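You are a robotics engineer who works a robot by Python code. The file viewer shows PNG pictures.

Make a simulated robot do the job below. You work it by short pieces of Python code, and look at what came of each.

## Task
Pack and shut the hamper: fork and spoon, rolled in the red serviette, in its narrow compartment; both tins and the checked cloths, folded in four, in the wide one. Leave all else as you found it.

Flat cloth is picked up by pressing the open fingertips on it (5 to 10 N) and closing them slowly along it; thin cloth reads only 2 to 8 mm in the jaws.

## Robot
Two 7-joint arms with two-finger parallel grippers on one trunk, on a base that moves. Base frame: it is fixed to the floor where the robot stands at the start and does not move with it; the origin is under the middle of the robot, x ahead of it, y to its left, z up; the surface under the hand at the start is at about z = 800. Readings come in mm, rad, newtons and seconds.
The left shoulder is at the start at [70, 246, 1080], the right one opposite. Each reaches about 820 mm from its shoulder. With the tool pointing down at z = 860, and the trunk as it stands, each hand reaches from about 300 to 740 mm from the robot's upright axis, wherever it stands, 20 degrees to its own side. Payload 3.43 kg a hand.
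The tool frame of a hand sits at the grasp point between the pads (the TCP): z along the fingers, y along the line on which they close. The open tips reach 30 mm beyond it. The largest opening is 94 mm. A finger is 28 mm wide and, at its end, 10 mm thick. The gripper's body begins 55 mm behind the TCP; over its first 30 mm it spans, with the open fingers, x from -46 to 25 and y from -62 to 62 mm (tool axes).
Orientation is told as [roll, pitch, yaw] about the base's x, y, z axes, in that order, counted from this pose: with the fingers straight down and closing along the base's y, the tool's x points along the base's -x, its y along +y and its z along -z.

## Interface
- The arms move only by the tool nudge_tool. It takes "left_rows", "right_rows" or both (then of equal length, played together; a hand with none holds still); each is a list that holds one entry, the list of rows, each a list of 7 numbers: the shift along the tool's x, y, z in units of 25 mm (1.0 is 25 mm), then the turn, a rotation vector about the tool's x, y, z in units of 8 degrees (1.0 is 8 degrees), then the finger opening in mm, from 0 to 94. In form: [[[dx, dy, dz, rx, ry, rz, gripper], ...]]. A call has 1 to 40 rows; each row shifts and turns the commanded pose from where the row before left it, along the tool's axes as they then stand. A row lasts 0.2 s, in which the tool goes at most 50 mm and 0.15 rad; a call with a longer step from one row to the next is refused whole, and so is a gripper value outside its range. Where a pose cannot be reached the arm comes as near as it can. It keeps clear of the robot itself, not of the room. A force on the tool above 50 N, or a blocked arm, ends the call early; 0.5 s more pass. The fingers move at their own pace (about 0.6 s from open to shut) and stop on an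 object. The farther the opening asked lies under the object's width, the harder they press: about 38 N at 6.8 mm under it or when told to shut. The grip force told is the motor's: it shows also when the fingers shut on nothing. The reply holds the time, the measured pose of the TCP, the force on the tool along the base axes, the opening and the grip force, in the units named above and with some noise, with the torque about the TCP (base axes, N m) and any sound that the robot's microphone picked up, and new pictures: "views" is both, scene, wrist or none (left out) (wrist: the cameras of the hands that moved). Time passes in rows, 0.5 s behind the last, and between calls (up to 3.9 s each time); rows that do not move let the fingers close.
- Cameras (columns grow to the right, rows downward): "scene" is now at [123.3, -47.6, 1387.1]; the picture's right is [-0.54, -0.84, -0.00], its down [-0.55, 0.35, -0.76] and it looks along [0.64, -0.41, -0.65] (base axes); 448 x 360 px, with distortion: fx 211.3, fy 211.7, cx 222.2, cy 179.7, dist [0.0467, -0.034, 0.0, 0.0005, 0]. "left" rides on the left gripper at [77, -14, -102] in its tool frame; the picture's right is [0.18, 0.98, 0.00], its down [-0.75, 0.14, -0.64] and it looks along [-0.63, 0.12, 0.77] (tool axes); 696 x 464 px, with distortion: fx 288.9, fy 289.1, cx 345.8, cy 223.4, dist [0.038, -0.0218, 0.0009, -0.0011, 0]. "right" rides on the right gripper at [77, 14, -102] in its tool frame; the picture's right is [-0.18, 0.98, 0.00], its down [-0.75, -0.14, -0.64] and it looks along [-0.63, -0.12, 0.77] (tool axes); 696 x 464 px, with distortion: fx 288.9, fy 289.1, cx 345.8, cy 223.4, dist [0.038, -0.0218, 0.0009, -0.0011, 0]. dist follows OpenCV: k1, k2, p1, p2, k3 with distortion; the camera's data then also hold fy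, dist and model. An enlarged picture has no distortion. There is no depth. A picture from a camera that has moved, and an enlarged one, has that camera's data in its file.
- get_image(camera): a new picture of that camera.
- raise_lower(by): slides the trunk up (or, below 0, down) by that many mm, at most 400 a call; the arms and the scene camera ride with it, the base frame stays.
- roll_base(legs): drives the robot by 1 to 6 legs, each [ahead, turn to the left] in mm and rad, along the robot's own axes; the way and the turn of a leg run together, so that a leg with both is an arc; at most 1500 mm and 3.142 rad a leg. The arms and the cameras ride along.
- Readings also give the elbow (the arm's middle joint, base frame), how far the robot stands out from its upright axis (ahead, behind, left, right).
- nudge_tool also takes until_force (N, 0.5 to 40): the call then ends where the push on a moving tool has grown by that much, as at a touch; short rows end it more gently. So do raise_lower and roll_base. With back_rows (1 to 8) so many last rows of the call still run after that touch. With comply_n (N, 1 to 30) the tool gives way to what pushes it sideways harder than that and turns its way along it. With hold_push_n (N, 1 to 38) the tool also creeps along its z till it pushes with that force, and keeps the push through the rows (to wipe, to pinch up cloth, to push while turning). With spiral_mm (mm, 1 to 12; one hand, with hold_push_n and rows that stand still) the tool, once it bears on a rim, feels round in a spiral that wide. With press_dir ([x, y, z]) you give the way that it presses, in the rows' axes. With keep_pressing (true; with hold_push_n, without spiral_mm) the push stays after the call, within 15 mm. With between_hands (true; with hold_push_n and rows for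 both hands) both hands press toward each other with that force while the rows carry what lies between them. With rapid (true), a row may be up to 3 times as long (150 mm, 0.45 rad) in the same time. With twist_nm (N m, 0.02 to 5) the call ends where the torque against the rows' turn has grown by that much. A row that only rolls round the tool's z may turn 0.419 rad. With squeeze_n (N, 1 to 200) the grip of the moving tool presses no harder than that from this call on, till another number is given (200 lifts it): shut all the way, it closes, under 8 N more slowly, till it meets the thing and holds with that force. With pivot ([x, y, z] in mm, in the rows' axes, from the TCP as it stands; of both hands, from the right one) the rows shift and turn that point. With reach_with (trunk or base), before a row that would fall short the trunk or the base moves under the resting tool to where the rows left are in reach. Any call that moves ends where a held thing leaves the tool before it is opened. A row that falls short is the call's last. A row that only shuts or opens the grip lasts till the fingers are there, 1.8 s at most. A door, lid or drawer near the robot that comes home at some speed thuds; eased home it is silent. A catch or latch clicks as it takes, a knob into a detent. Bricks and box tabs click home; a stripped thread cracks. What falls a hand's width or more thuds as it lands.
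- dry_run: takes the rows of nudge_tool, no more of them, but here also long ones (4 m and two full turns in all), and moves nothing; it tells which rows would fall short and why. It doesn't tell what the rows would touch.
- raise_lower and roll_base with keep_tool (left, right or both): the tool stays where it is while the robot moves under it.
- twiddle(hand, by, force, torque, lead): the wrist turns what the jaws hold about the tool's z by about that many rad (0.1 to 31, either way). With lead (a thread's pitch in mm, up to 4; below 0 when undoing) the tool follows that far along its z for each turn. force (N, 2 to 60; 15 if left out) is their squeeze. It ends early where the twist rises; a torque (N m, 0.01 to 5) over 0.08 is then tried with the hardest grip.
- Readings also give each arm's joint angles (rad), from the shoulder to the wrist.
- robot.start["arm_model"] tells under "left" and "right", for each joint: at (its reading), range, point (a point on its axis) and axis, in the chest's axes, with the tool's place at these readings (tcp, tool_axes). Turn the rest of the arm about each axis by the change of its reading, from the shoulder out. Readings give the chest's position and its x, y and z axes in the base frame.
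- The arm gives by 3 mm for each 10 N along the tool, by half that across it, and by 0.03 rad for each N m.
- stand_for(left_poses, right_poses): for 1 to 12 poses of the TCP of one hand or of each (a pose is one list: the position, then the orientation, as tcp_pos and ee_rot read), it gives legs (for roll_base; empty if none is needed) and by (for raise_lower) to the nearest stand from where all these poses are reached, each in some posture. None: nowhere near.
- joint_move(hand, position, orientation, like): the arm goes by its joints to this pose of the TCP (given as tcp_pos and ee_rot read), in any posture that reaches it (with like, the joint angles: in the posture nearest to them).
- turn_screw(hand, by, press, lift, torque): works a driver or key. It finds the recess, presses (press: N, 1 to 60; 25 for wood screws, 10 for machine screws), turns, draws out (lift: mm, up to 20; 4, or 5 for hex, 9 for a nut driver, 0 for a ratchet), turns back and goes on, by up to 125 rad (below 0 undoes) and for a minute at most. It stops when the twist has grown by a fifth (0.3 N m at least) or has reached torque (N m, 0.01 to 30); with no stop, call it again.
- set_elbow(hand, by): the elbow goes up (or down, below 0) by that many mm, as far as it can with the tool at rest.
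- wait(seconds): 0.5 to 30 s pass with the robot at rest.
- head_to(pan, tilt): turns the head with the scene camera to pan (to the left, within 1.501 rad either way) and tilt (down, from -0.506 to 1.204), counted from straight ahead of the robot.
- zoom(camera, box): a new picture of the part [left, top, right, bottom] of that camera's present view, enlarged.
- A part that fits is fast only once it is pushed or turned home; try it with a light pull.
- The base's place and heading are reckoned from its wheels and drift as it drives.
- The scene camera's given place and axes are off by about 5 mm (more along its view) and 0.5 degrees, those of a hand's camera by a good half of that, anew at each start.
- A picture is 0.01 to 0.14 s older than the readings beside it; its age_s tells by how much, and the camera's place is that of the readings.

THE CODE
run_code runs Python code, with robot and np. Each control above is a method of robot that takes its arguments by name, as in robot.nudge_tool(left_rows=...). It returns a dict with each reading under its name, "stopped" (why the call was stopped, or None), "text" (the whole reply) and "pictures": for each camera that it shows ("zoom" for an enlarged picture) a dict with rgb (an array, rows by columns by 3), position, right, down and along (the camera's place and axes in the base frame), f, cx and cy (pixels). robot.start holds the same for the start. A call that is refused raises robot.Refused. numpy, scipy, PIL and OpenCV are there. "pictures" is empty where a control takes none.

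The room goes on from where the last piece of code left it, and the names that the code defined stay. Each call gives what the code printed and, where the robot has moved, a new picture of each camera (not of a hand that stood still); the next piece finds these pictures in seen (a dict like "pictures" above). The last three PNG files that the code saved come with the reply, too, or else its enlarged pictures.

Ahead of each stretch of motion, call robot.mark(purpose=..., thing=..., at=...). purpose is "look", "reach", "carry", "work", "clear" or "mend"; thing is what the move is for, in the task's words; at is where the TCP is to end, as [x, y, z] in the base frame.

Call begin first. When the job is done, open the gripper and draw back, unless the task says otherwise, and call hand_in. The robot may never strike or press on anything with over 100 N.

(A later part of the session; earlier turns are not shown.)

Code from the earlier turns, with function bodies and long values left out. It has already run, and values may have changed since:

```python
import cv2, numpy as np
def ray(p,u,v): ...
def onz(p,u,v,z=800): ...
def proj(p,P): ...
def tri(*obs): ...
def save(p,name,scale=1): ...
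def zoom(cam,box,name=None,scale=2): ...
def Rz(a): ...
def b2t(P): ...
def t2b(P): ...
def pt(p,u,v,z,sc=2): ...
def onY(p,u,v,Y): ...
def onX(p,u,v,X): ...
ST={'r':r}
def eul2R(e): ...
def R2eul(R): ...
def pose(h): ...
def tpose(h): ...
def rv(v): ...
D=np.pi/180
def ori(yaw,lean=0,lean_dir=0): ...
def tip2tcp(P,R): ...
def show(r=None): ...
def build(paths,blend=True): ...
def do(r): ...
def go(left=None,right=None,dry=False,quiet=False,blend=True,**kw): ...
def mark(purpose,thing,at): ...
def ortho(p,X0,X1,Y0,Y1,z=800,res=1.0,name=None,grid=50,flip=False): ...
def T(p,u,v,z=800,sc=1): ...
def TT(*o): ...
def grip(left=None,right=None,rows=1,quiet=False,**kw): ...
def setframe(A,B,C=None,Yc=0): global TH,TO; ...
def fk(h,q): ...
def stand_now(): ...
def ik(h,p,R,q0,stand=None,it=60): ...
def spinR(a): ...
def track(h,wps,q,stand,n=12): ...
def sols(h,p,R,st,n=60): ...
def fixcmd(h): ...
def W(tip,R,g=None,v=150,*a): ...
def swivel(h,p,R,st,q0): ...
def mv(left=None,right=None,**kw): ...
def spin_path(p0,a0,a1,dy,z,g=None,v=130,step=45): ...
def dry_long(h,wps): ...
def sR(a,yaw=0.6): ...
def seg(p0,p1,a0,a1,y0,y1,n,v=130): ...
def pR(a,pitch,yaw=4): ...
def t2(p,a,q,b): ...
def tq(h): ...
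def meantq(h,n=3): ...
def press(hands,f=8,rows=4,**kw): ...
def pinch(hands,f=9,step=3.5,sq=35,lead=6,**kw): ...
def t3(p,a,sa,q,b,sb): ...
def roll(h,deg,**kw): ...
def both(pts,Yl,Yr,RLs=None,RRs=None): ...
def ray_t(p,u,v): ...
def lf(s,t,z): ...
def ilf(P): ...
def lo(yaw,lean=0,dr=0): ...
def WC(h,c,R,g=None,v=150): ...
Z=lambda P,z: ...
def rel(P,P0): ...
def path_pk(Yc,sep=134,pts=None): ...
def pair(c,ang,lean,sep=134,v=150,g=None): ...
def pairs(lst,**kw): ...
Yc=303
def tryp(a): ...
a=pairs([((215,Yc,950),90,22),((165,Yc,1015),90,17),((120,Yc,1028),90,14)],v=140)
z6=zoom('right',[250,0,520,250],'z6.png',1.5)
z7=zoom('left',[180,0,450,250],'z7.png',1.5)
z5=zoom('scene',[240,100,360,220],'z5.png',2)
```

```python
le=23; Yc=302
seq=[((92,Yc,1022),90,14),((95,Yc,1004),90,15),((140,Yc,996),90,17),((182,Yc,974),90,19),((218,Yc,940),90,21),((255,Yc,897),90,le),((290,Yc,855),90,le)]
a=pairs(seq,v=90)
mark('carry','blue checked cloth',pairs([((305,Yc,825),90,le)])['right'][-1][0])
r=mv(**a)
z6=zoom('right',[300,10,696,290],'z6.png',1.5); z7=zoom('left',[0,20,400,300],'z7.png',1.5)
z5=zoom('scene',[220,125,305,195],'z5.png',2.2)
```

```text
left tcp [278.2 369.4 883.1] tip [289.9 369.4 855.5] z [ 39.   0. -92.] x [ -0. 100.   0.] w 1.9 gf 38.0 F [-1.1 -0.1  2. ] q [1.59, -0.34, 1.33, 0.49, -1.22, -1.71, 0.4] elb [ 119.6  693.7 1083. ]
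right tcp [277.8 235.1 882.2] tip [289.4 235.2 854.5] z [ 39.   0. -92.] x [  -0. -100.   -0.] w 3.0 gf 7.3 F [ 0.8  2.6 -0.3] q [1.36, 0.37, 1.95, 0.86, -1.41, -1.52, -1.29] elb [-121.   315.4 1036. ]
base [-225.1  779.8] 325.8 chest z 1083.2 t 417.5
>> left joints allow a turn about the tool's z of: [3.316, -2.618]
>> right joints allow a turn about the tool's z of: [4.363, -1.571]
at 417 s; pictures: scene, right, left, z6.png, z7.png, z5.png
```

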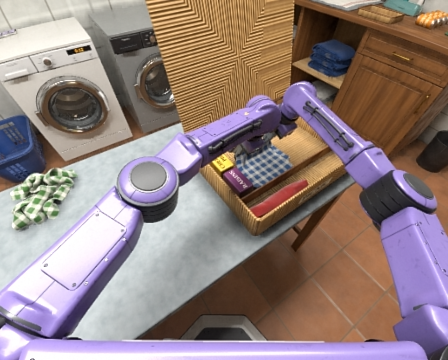

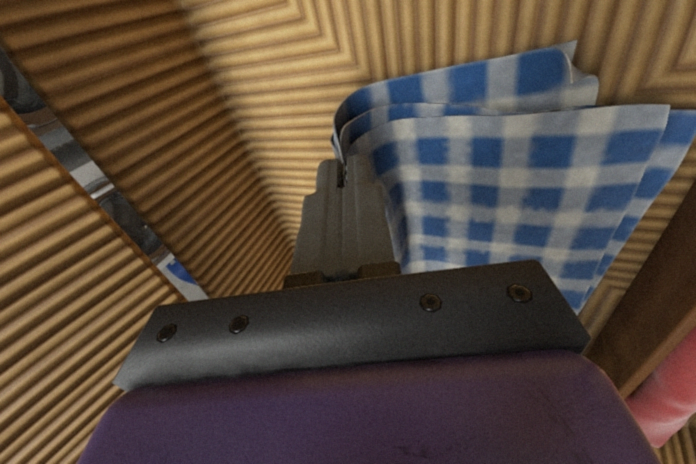

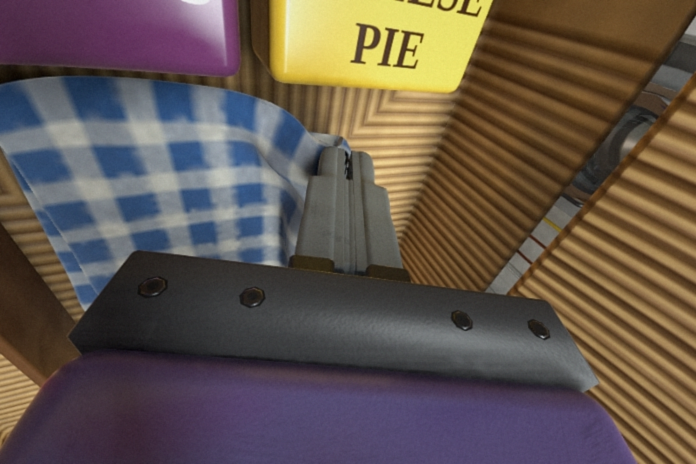

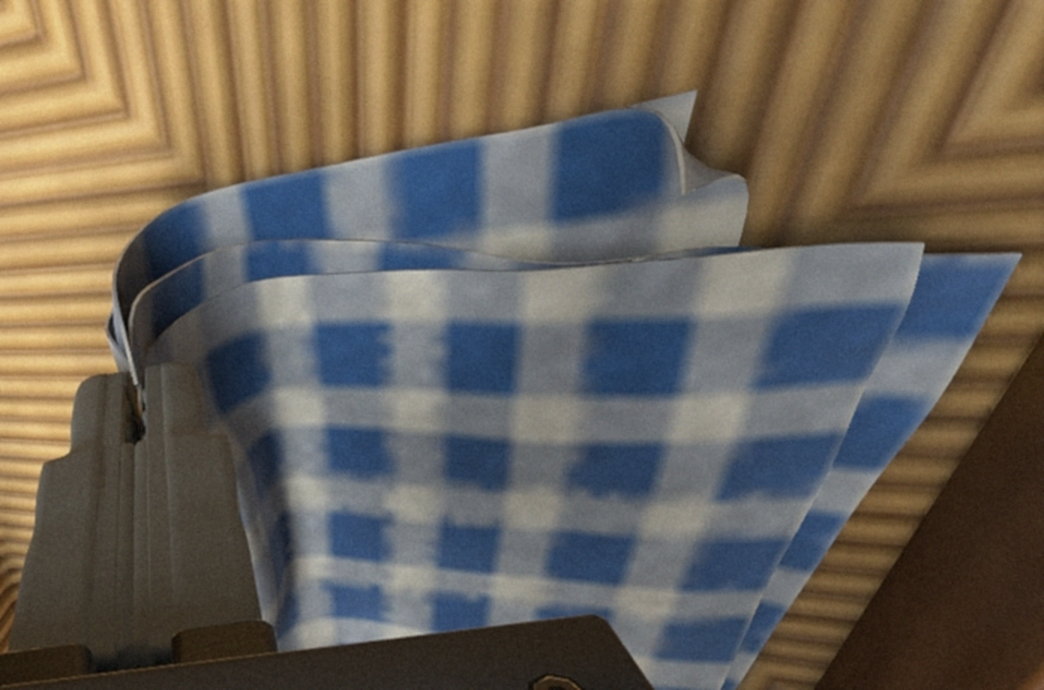

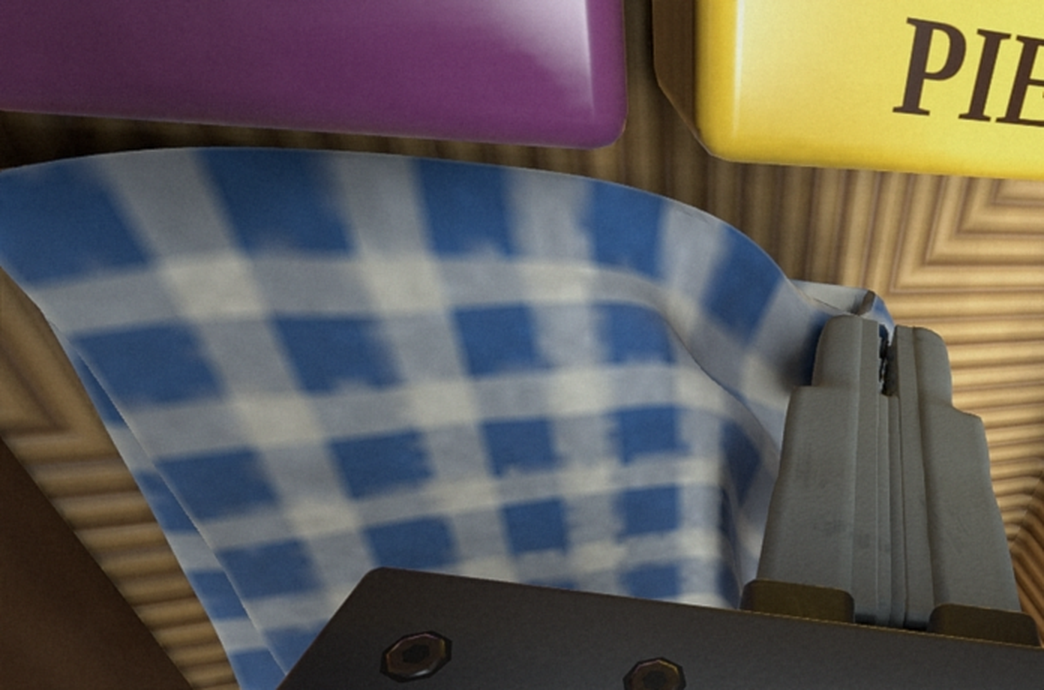

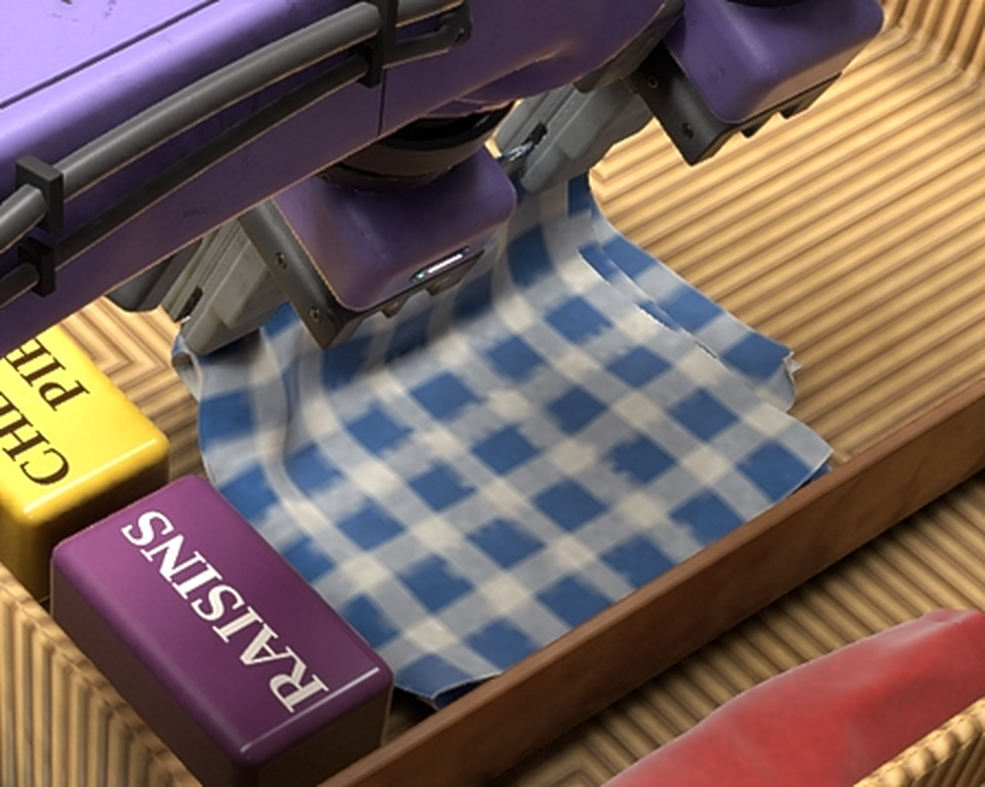

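```python
a=pairs([((308,Yc,828),90,25)],v=60)
r=mv(**a,quiet=True)
b1=pairs([((309,Yc,829),90,25)],v=30,g=26); b2=pairs([((335,Yc,838),90,33),((345,Yc,870),90,38),((315,Yc,945),90,35)],v=90,g=26)
for h in b1: b1[h][0]=b1[h][0]+(0.8,)
a={h:b1[h]+b2[h] for h in b1}
mark('clear','blue checked cloth',a['right'][-1][0])
r=mv(**a)
z6=zoom('right',[280,10,620,290],'z6.png',1.5); z7=zoom('left',[80,20,420,300],'z7.png',1.5)
z5=zoom('scene',[215,120,305,195],'z5.png',2.2)
```

```text
left tcp [297.2 369.8 969.6] tip [314.5 369.8 945.1] z [ 58.   0. -82.] x [  0. 100.   0.] w 25.8 gf 0.1 F [-1.   0.7  1.9] q [1.73, -0.3, 1.38, 0.59, -1.33, -1.82, 0.5] elb [ 126.5  700.3 1119. ]
right tcp [297.7 235.4 969.5] tip [314.9 235.4 944.9] z [ 57.   0. -82.] x [  -0. -100.   -0.] w 25.8 gf 0.1 F [0.4 2.3 0.3] q [1.43, 0.43, 2.01, 0.97, -1.42, -1.42, -1.29] elb [-132.9  303.1 1057. ]
base [-225.1  779.8] 325.8 chest z 1083.2 t 422.9
>> left joints allow a turn about the tool's z of: [3.491, -2.443]
>> right joints allow a turn about the tool's z of: [4.363, -1.571]
at 423 s; pictures: scene, right, left, z6.png, z7.png, z5.png
```

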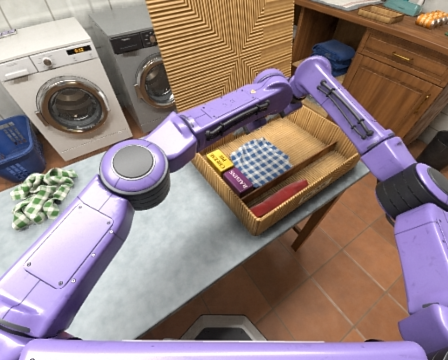

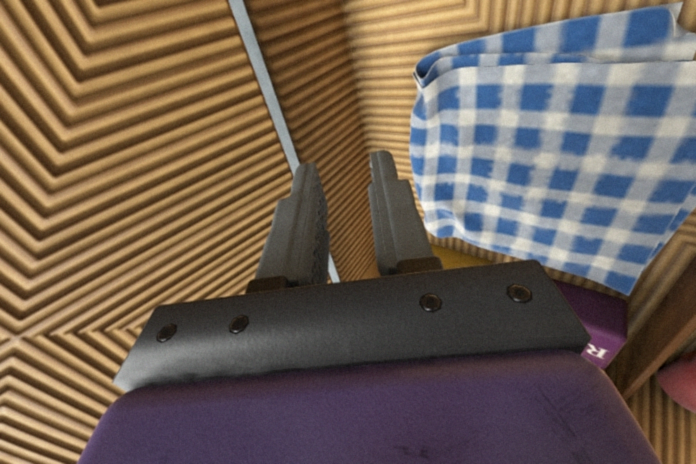

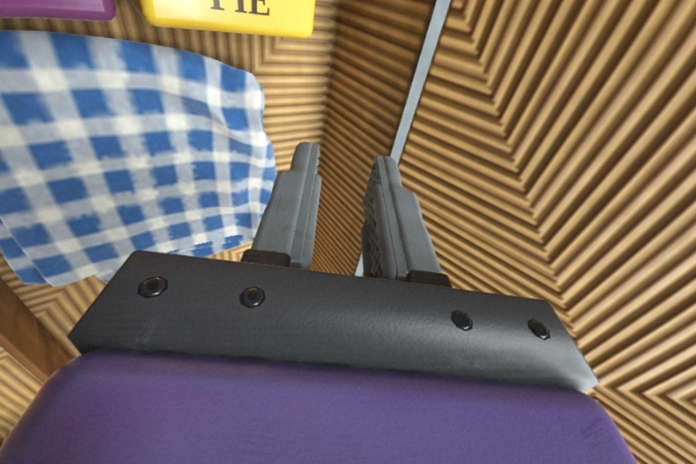

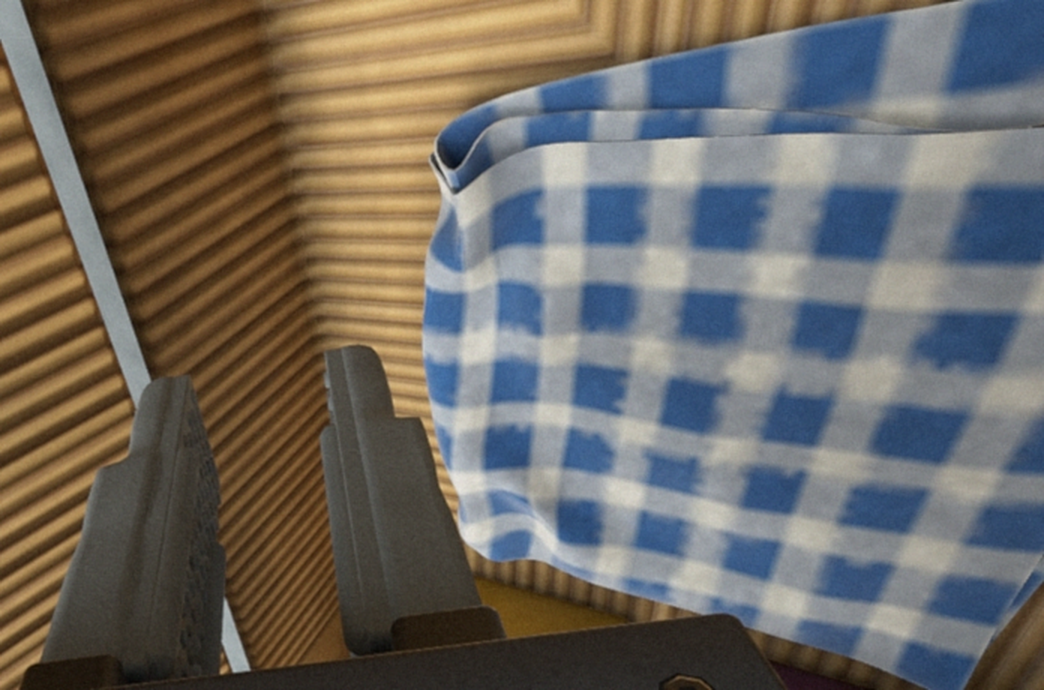

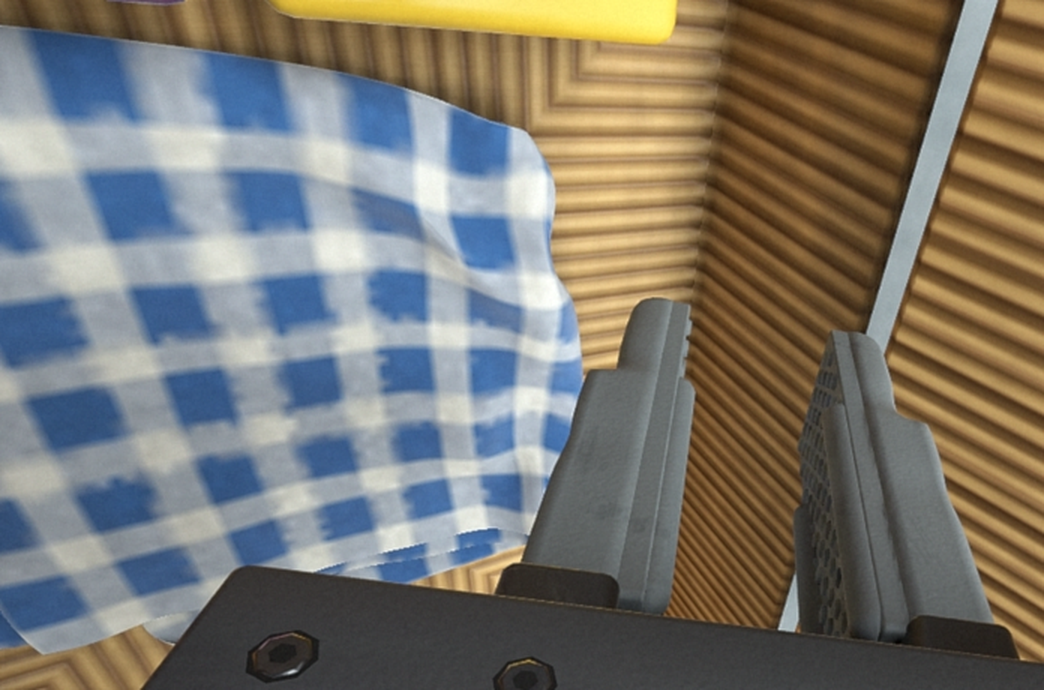

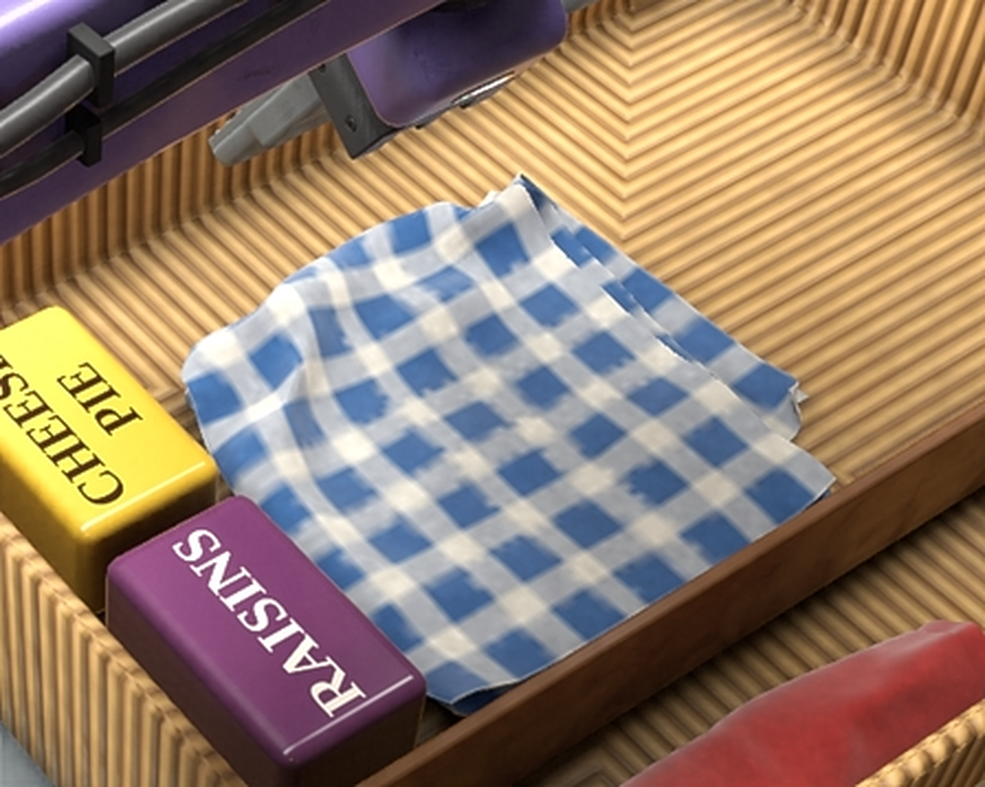

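```python
pr=seen['right']
for n,uv in [('c1',(696,62)),('c4',(685,3))]: print(n,T(pr,*uv,z=812))
for n,uv in [('c1',(833,480)),('c3',(800,425)),('c4',(806,398)),('f',(522,175)),('fl',(185,365)),('nl',(440,700))]: print(n,T(z5,uv[0]/2.2,uv[1]/2.2,z=815))
g1=zoom('scene',[0,155,95,240],'g1.png',2.2)
ortho(g1,380,640,830,1120,803,0.33,'o.png');
```

```text
c1 [182.6 221.6 812. ]
c4 [195.8 194.6 812. ]
c1 [159.6 217.2 815. ]
c3 [184.1 208.  815. ]
c4 [192.2 196.9 815. ]
f [337.3 201.1 815. ]
fl [326.6 366.4 815. ]
nl [162.6 386.  815. ]
at 423 s; pictures: g1.png, o.png
```

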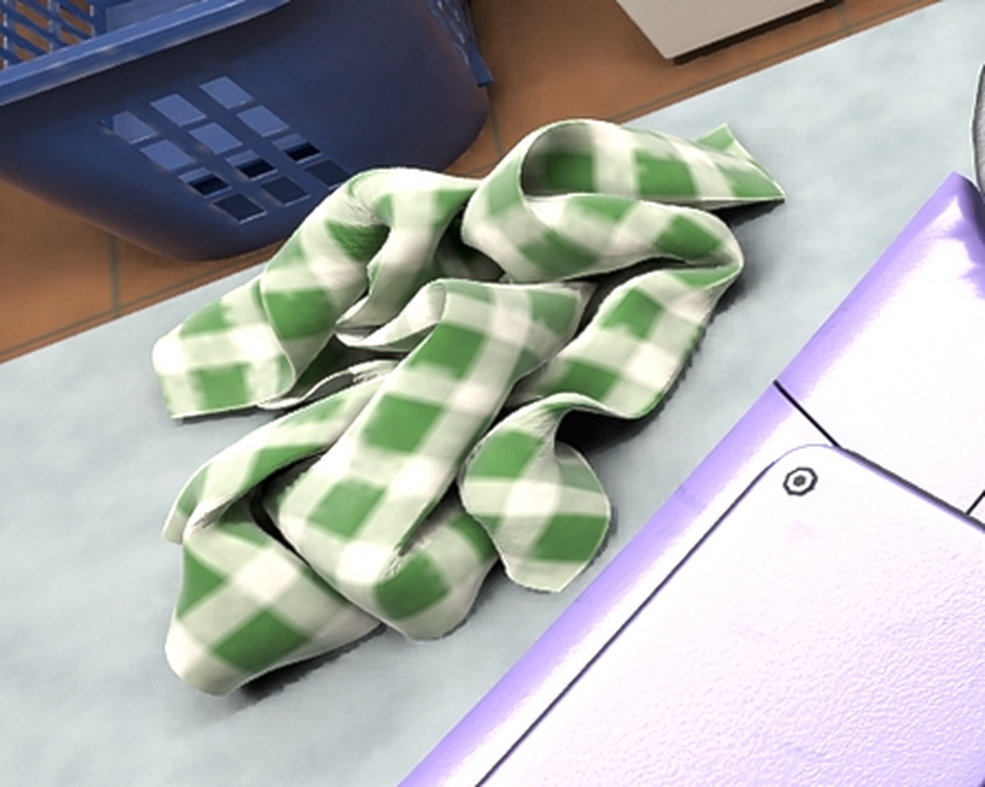

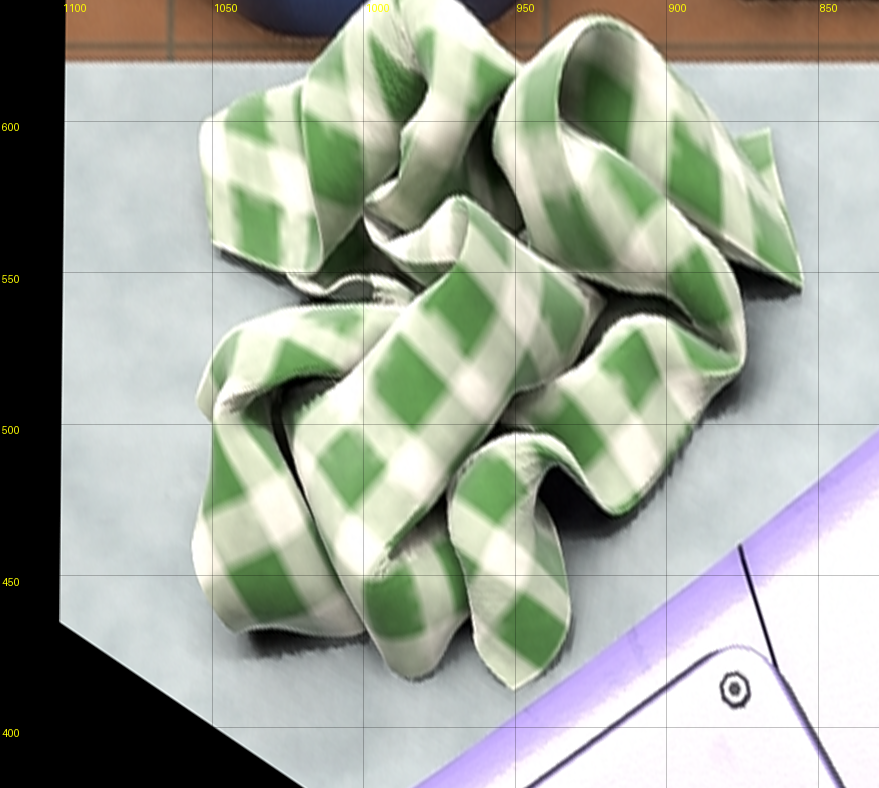

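```python
B=np.array(stand_now()[:2]); hd0=stand_now()[2]; print(B,hd0)
def pre(tip,R,dh):
    """pose now that becomes (tip,R) after the base turns by dh deg"""
    Q=Rz(-dh*D); p=Q@(np.array(tip,float)-np.r_[B,0])+np.r_[B,0]; return p,Q@R
dh=-hd0
pL,RLn=pre([345,935,975],ori(0,15,0),dh); pR,RRn=pre([235,660,1030],ori(-112,80,68),dh)
print(pL,pR)
L=[W([305,440,990],ori(-75,27,-8),26,200),W([300,510,990],ori(-55,20,-20),26,200),W(pL,RLn,26,200)]
Rr=[W([250,240,1010],ori(40,35,5),26,200),W([170,300,1035],ori(-55,55,20),28,200),W(pR,RRn,30,200)]
print(tryp(dict(left=L,right=Rr)))
```

```text
[-225.1  779.8] -34.19927854556545
[333.7 587.7 975. ] [  88.1  422.1 1030. ]
dry 34 rows: ['every row is in reach']
at 423 s; pictures: scene
```

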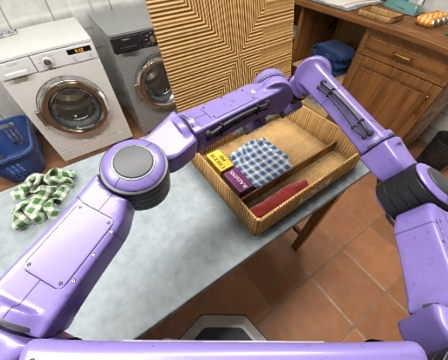

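```python
mark('reach','green checked cloth',[345,935,1005])
r=mv(left=L,right=Rr)
r=do(robot.roll_base(legs=[[0,dh*D]])); ST['cmd']={}; show()
ps=r['pictures']['scene']; save(ps,'s.png',2.4)
```

```text
left tcp [ 326.9  592.8 1004.7] tip [333.3 588.2 975.7] z [ 21. -15. -97.] x [-80.  55. -26.] w 25.8 gf 0.1 F [-0.4  0.6  1.5] q [1.89, 0.71, 1.47, 1.67, -0.97, -1.8, 1.52] elb [ 252.5  954.2 1154. ]
right tcp [  63.3  406.  1035.4] tip [  87.9  422.4 1030.1] z [ 82.  55. -18.] x [15. 10. 98.] w 28.9 gf 0.0 F [2.2 4.6 2.5] q [1.25, 1.5, 1.85, 2.28, -0.3, -0.51, 2.05] elb [-426.5  270.6 1075. ]
base [-225.1  779.8] 325.8 chest z 1082.9 t 430.2
>> left joints allow a turn about the tool's z of: [5.061, -2.793]
>> right joints allow a turn about the tool's z of: [0.873, -5.061]
left tcp [ 333.4  942.9 1004.1] tip [341.2 943.  975.1] z [ 26.   0. -97.] x [-97.  -2. -26.] w 25.8 gf 0.1 F [-1.1  0.8  1.7] q [1.89, 0.71, 1.46, 1.67, -0.97, -1.8, 1.52] elb [  65.2 1196.1 1155. ]
right tcp [ 225.2  639.2 1035. ] tip [ 235.8  666.8 1029.8] z [ 35.  92. -17.] x [ 6. 16. 98.] w 28.9 gf 0.0 F [-0.9  5.3  2.7] q [1.25, 1.5, 1.85, 2.28, -0.3, -0.51, 2.04] elb [ -97.7  247.8 1075. ]
base [-227.5  776.7] 360.7 chest z 1082.9 t 432.4
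at 432 s; pictures: scene, right, left, s.png
```

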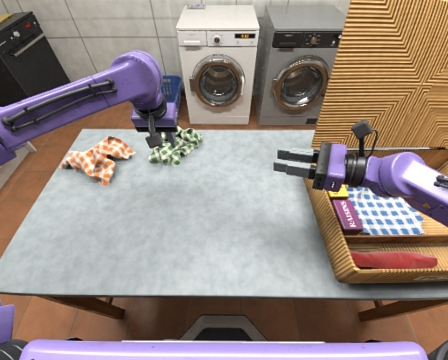

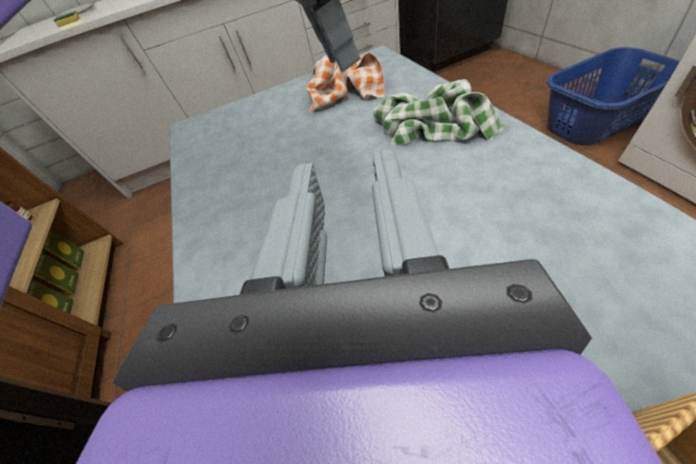

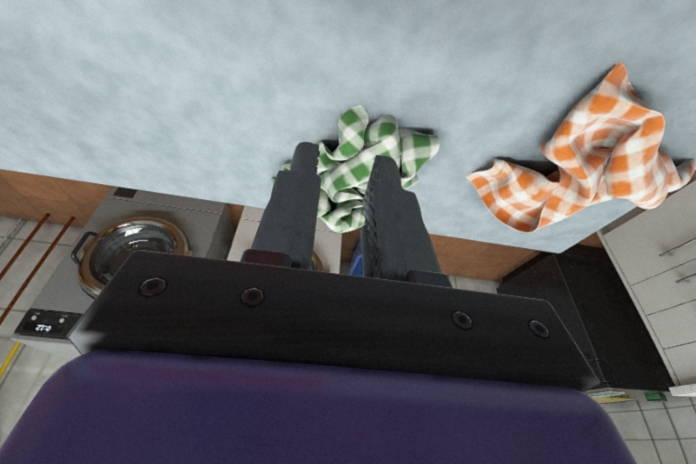

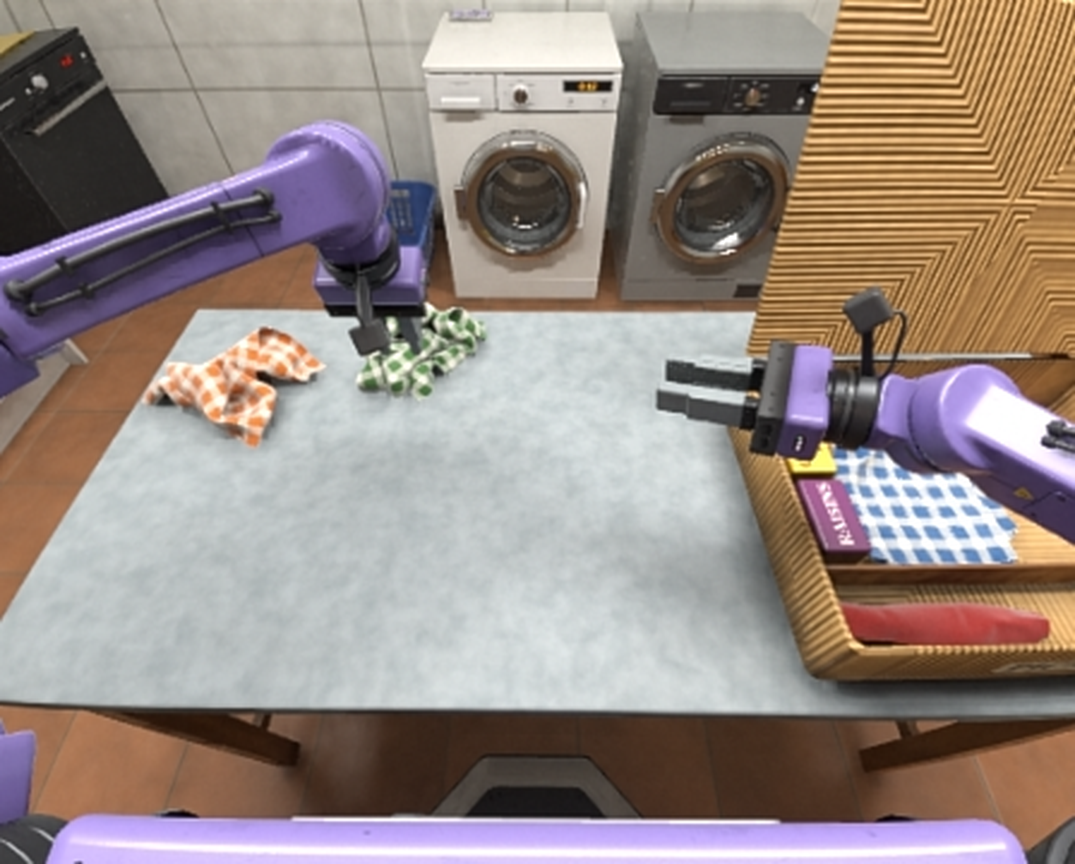

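```python
g2=zoom('left',[315,90,405,170],'g2.png',1.5)
g3=zoom('right',[370,70,510,160],'g3.png',1.5)
ortho(g2,390,520,890,1020,803,0.15,'o.png',grid=10);
```

```text
at 432 s; pictures: g2.png, g3.png, o.png
```

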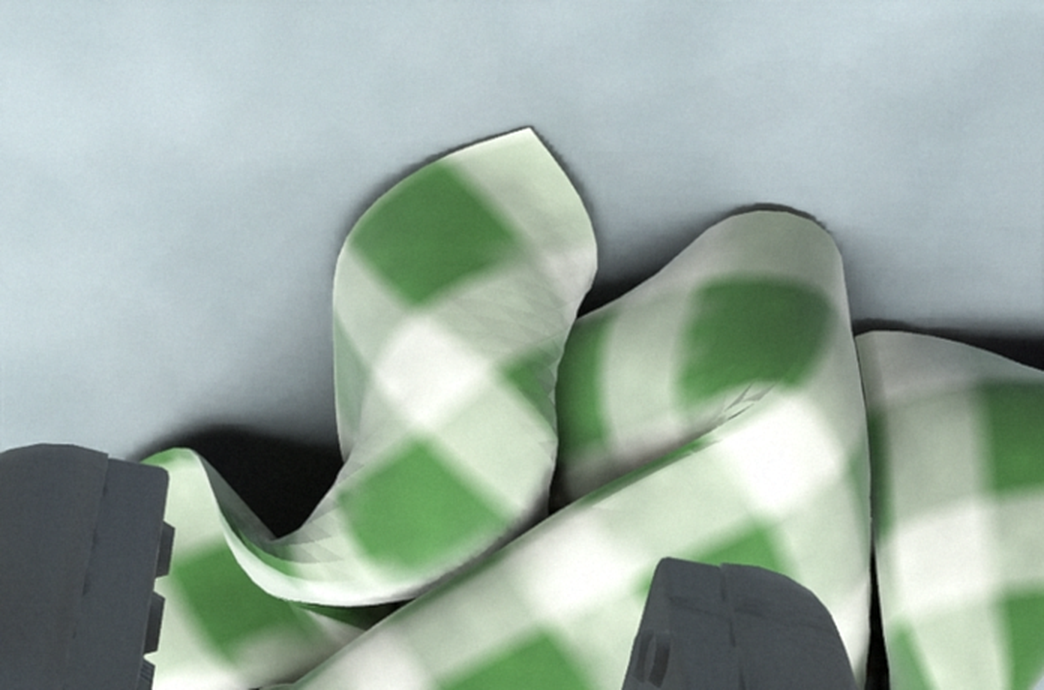

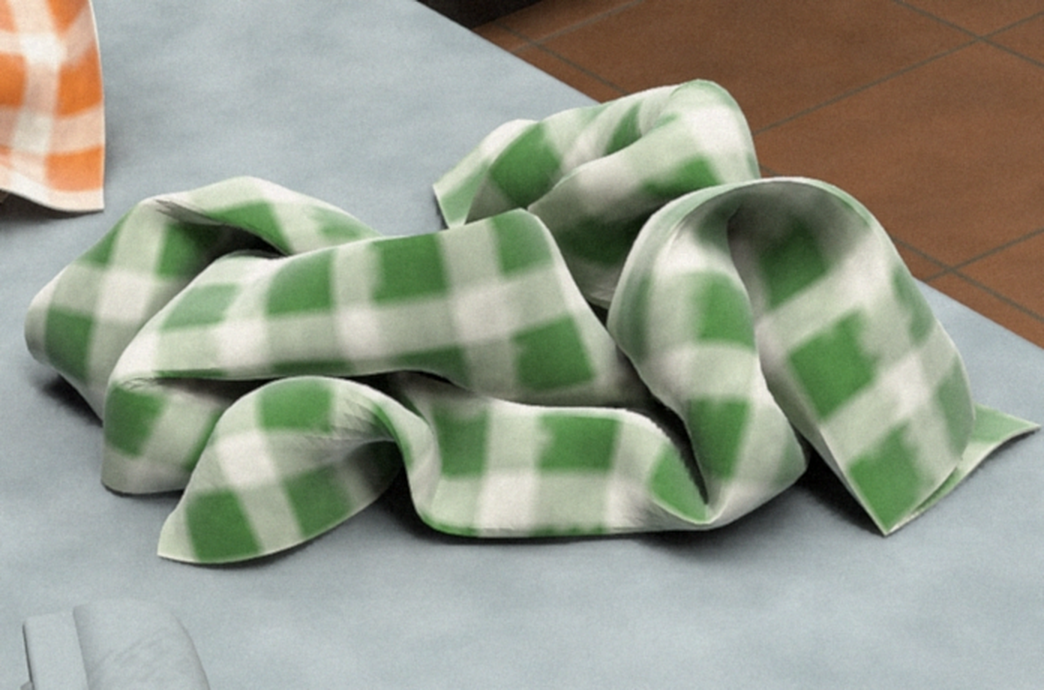

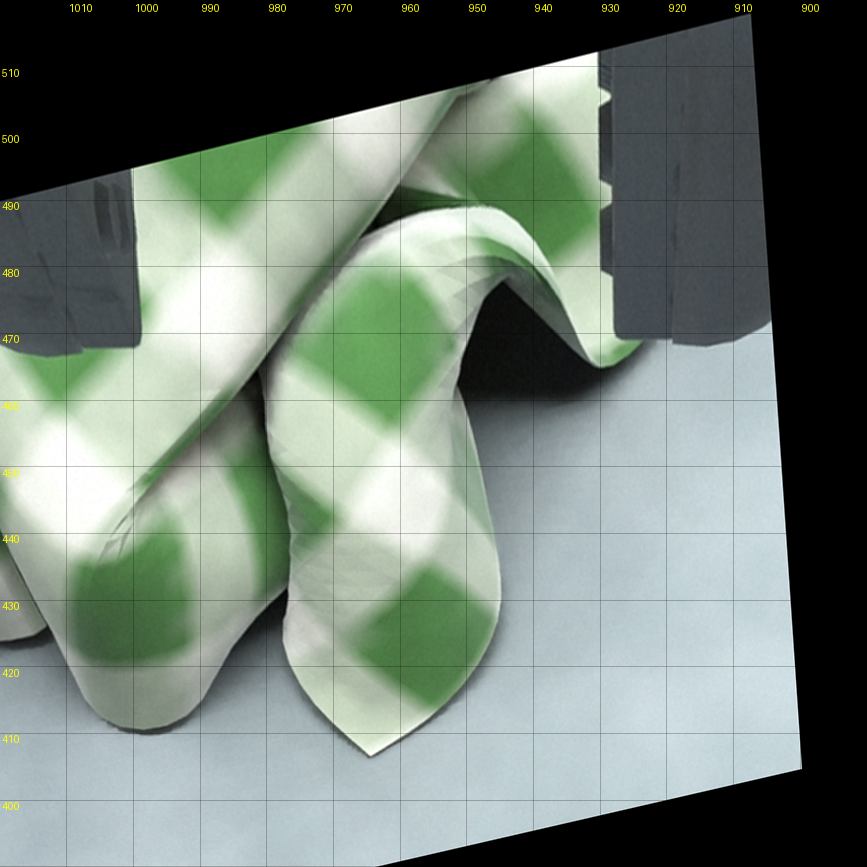

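```python
for a_,b_ in [((430,365),(245,465)),((435,235),(215,530)),((530,128),(160,557)),((425,505),(295,405)),((755,335),(130,425))]: print(t3(g2,a_,1.5,g3,b_,1.5))
RL=ori(-4)
mark('reach','green checked cloth (corner)',[424,961,832])
r=mv(left=[W([410,959,860],ori(-4,4,0),27,180),W([424,961,822],RL,27,80)])
g2=zoom('left',[270,80,430,220],'g2.png',1.5)
g3=zoom('right',[370,70,510,160],'g3.png',1.5)
```

```text
(array([429.6, 957.7, 822.1]), [0.3, 0.3])
(array([419.9, 955.8, 809.3]), [0.1, 0.1])
(array([408.9, 965. , 800.6]), [0.5, 0.5])
(array([444.8, 960.6, 830.3]), [0.6, 0.6])
(array([419.1, 996.6, 817.6]), [0.3, 0.3])
left tcp [423.5 961.4 851.7] tip [423.7 961.2 821.7] z [   0.   -0. -100.] x [-100.    7.   -0.] w 25.8 gf 0.1 F [-0.1  0.9  1.1] q [1.56, 0.36, 1.44, 0.91, -0.95, -1.75, 1.0] elb [ 120.7 1105.2 1077. ]
right tcp [ 225.2  639.5 1035. ] tip [ 235.8  667.1 1029.8] z [ 35.  92. -17.] x [ 6. 16. 98.] w 28.9 gf 0.1 F [-0.7  5.   2.1] q [1.25, 1.5, 1.85, 2.28, -0.3, -0.51, 2.04] elb [ -97.7  247.8 1075. ]
base [-227.5  776.7] 360.6 chest z 1083.1 t 434.5
>> left joints allow a turn about the tool's z of: [4.014, -2.094]
at 435 s; pictures: scene, left, g2.png, g3.png
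```

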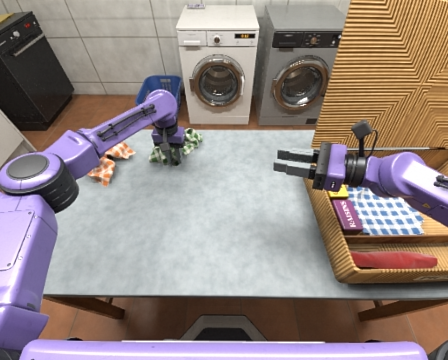

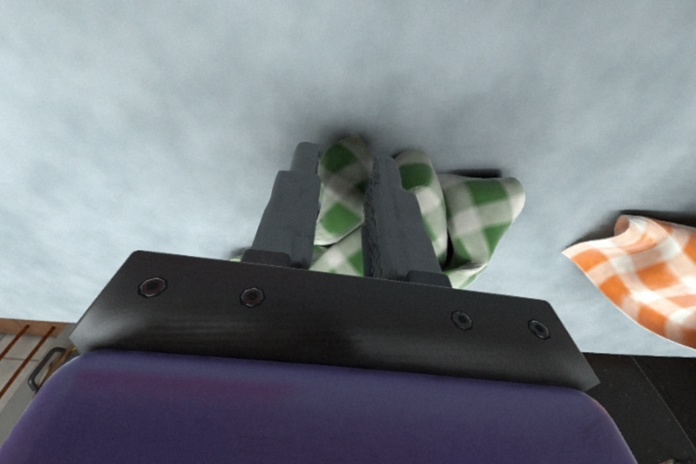

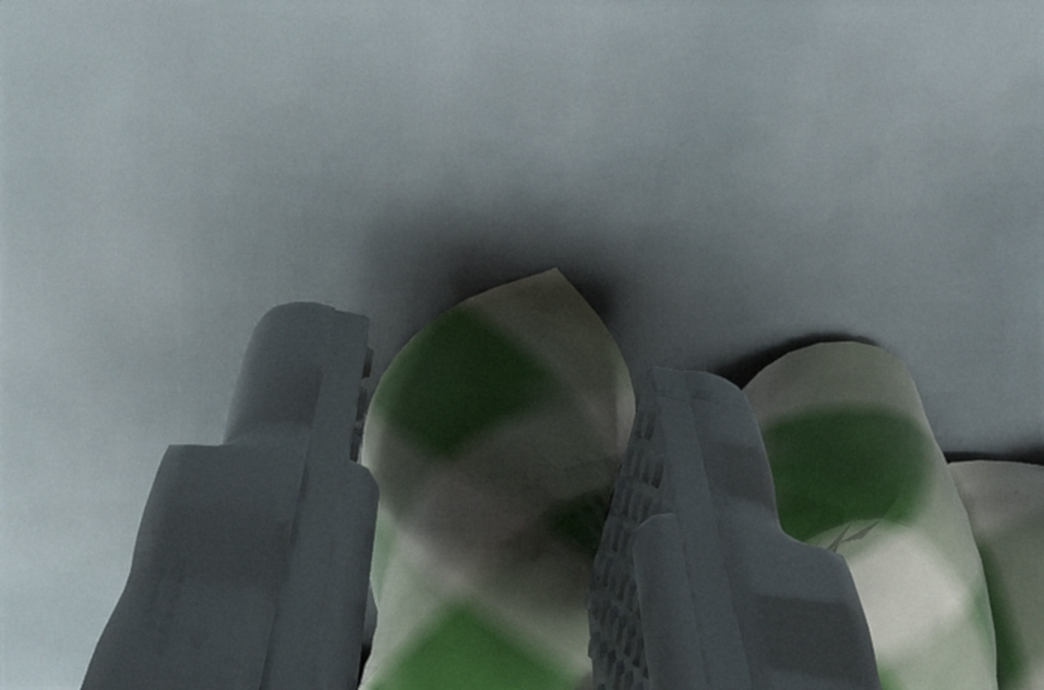

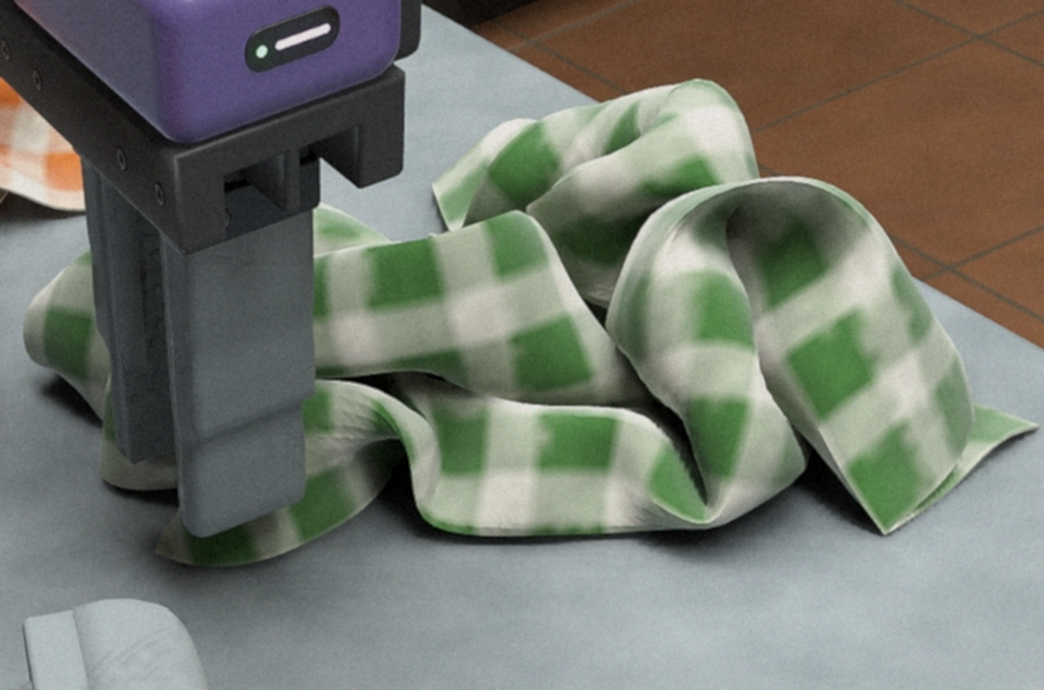

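```python
mark('work','green checked cloth (pinch corner)',[424,960,832])
r=mv(left=[W([424,960,802.5],RL,31,50)],quiet=True)
r=pinch(['left'],f=7,lead=3)
g2=zoom('left',[270,80,430,220],'g2.png',1.5)
g3=zoom('right',[370,70,510,160],'g3.png',1.5)
```

```text
left tcp [423.6 960.3 832.6] tip [424.1 960.7 802.6] z [   2.    1. -100.] x [-100.    7.   -2.] w 1.9 gf 27.5 F [-1.4  1.3  6.9] q [1.54, 0.35, 1.41, 0.9, -0.99, -1.69, 0.99] elb [ 121.5 1101.1 1070. ]
right tcp [ 224.5  639.4 1035.3] tip [ 235.1  667.  1030.1] z [ 35.  92. -17.] x [ 6. 16. 98.] w 28.9 gf 0.0 F [-0.8  5.4  1.9] q [1.25, 1.5, 1.85, 2.28, -0.3, -0.51, 2.04] elb [ -97.7  247.8 1075. ]
base [-227.5  776.7] 360.6 chest z 1083.1 t 438.4
>> left_mean force: [0.47, -1.74, 6.27]
>> right_mean force: [-1.63, -4.99, 1.94]
>> left joints allow a turn about the tool's z of: [4.014, -2.094]
at 438 s; pictures: scene, left, g2.png, g3.png
```

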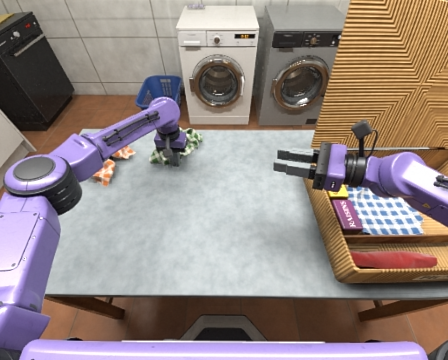

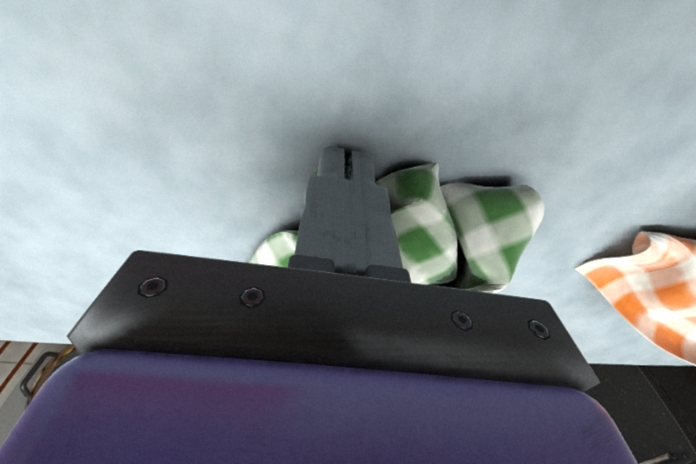

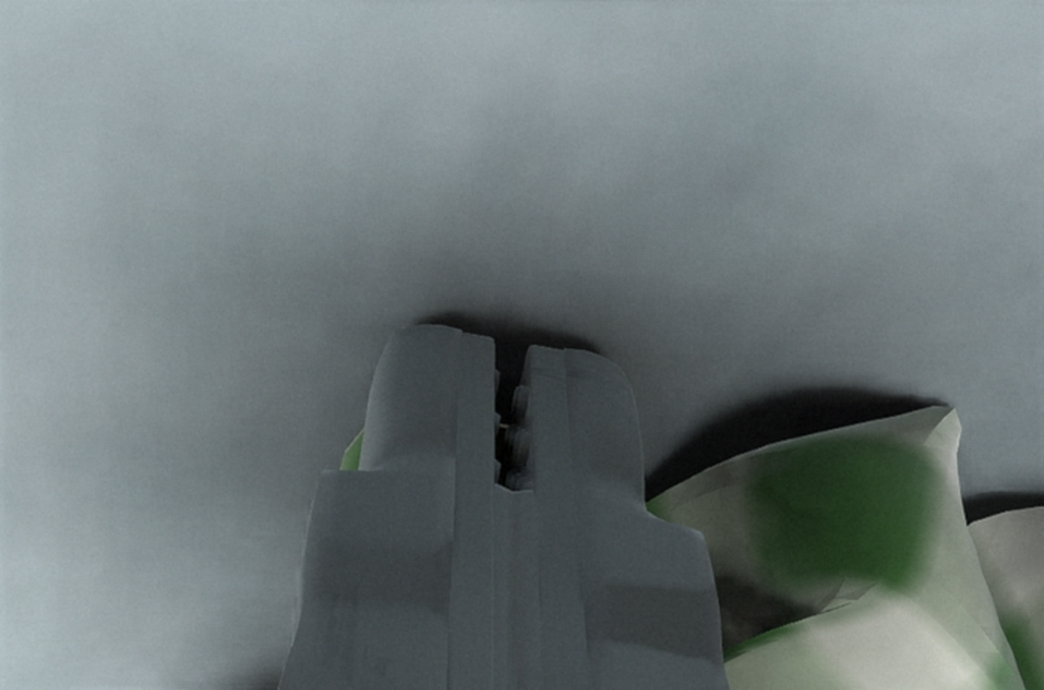

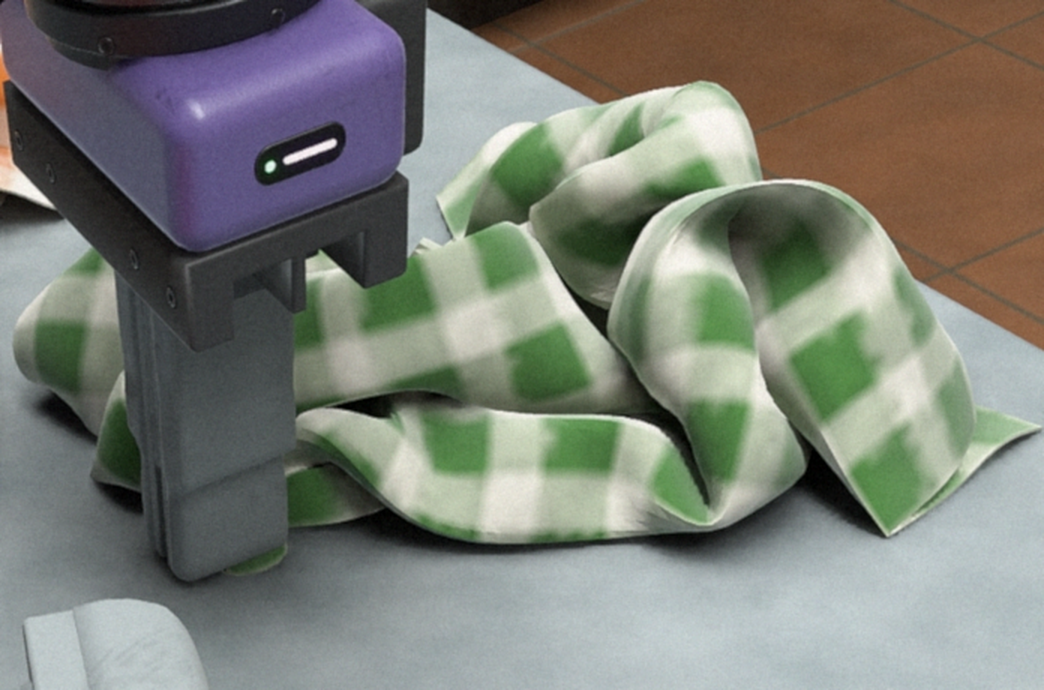

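```python
grip(left=0,rows=1,quiet=True); fixcmd('left')
RL=ori(-70,32,0)
L=[W([424,958,850],ori(-4),0,100),W([400,925,1050],ori(-30,15,0),0,220),W([305,865,1300],RL,0,220)]
mark('work','green checked cloth (lift by its corner)',L[-1][0])
r=mv(left=L)
z5=zoom('scene',[110,0,280,220],'z5.png',2.2)
z6=zoom('right',[200,0,500,260],'z6.png',1.5)
```

```text
left tcp [ 291.7  864.4 1325.7] tip [ 307.5  864.5 1300.2] z [ 53.   0. -85.] x [-29.  94. -18.] w 1.5 gf 26.4 F [-0.4  0.9  2. ] q [2.32, 0.29, 1.75, 1.13, -0.61, -2.37, 0.52] elb [  44.8 1085.5 1282. ]
right tcp [ 225.4  639.6 1035. ] tip [ 236.   667.2 1029.8] z [ 35.  92. -17.] x [ 6. 16. 98.] w 28.9 gf 0.1 F [-0.7  5.1  2.4] q [1.25, 1.5, 1.85, 2.28, -0.3, -0.51, 2.04] elb [ -97.7  247.8 1076. ]
base [-227.5  776.7] 360.6 chest z 1083.3 t 442.5
>> left joints allow a turn about the tool's z of: [3.84, -3.142]
at 443 s; pictures: scene, left, z5.png, z6.png
```

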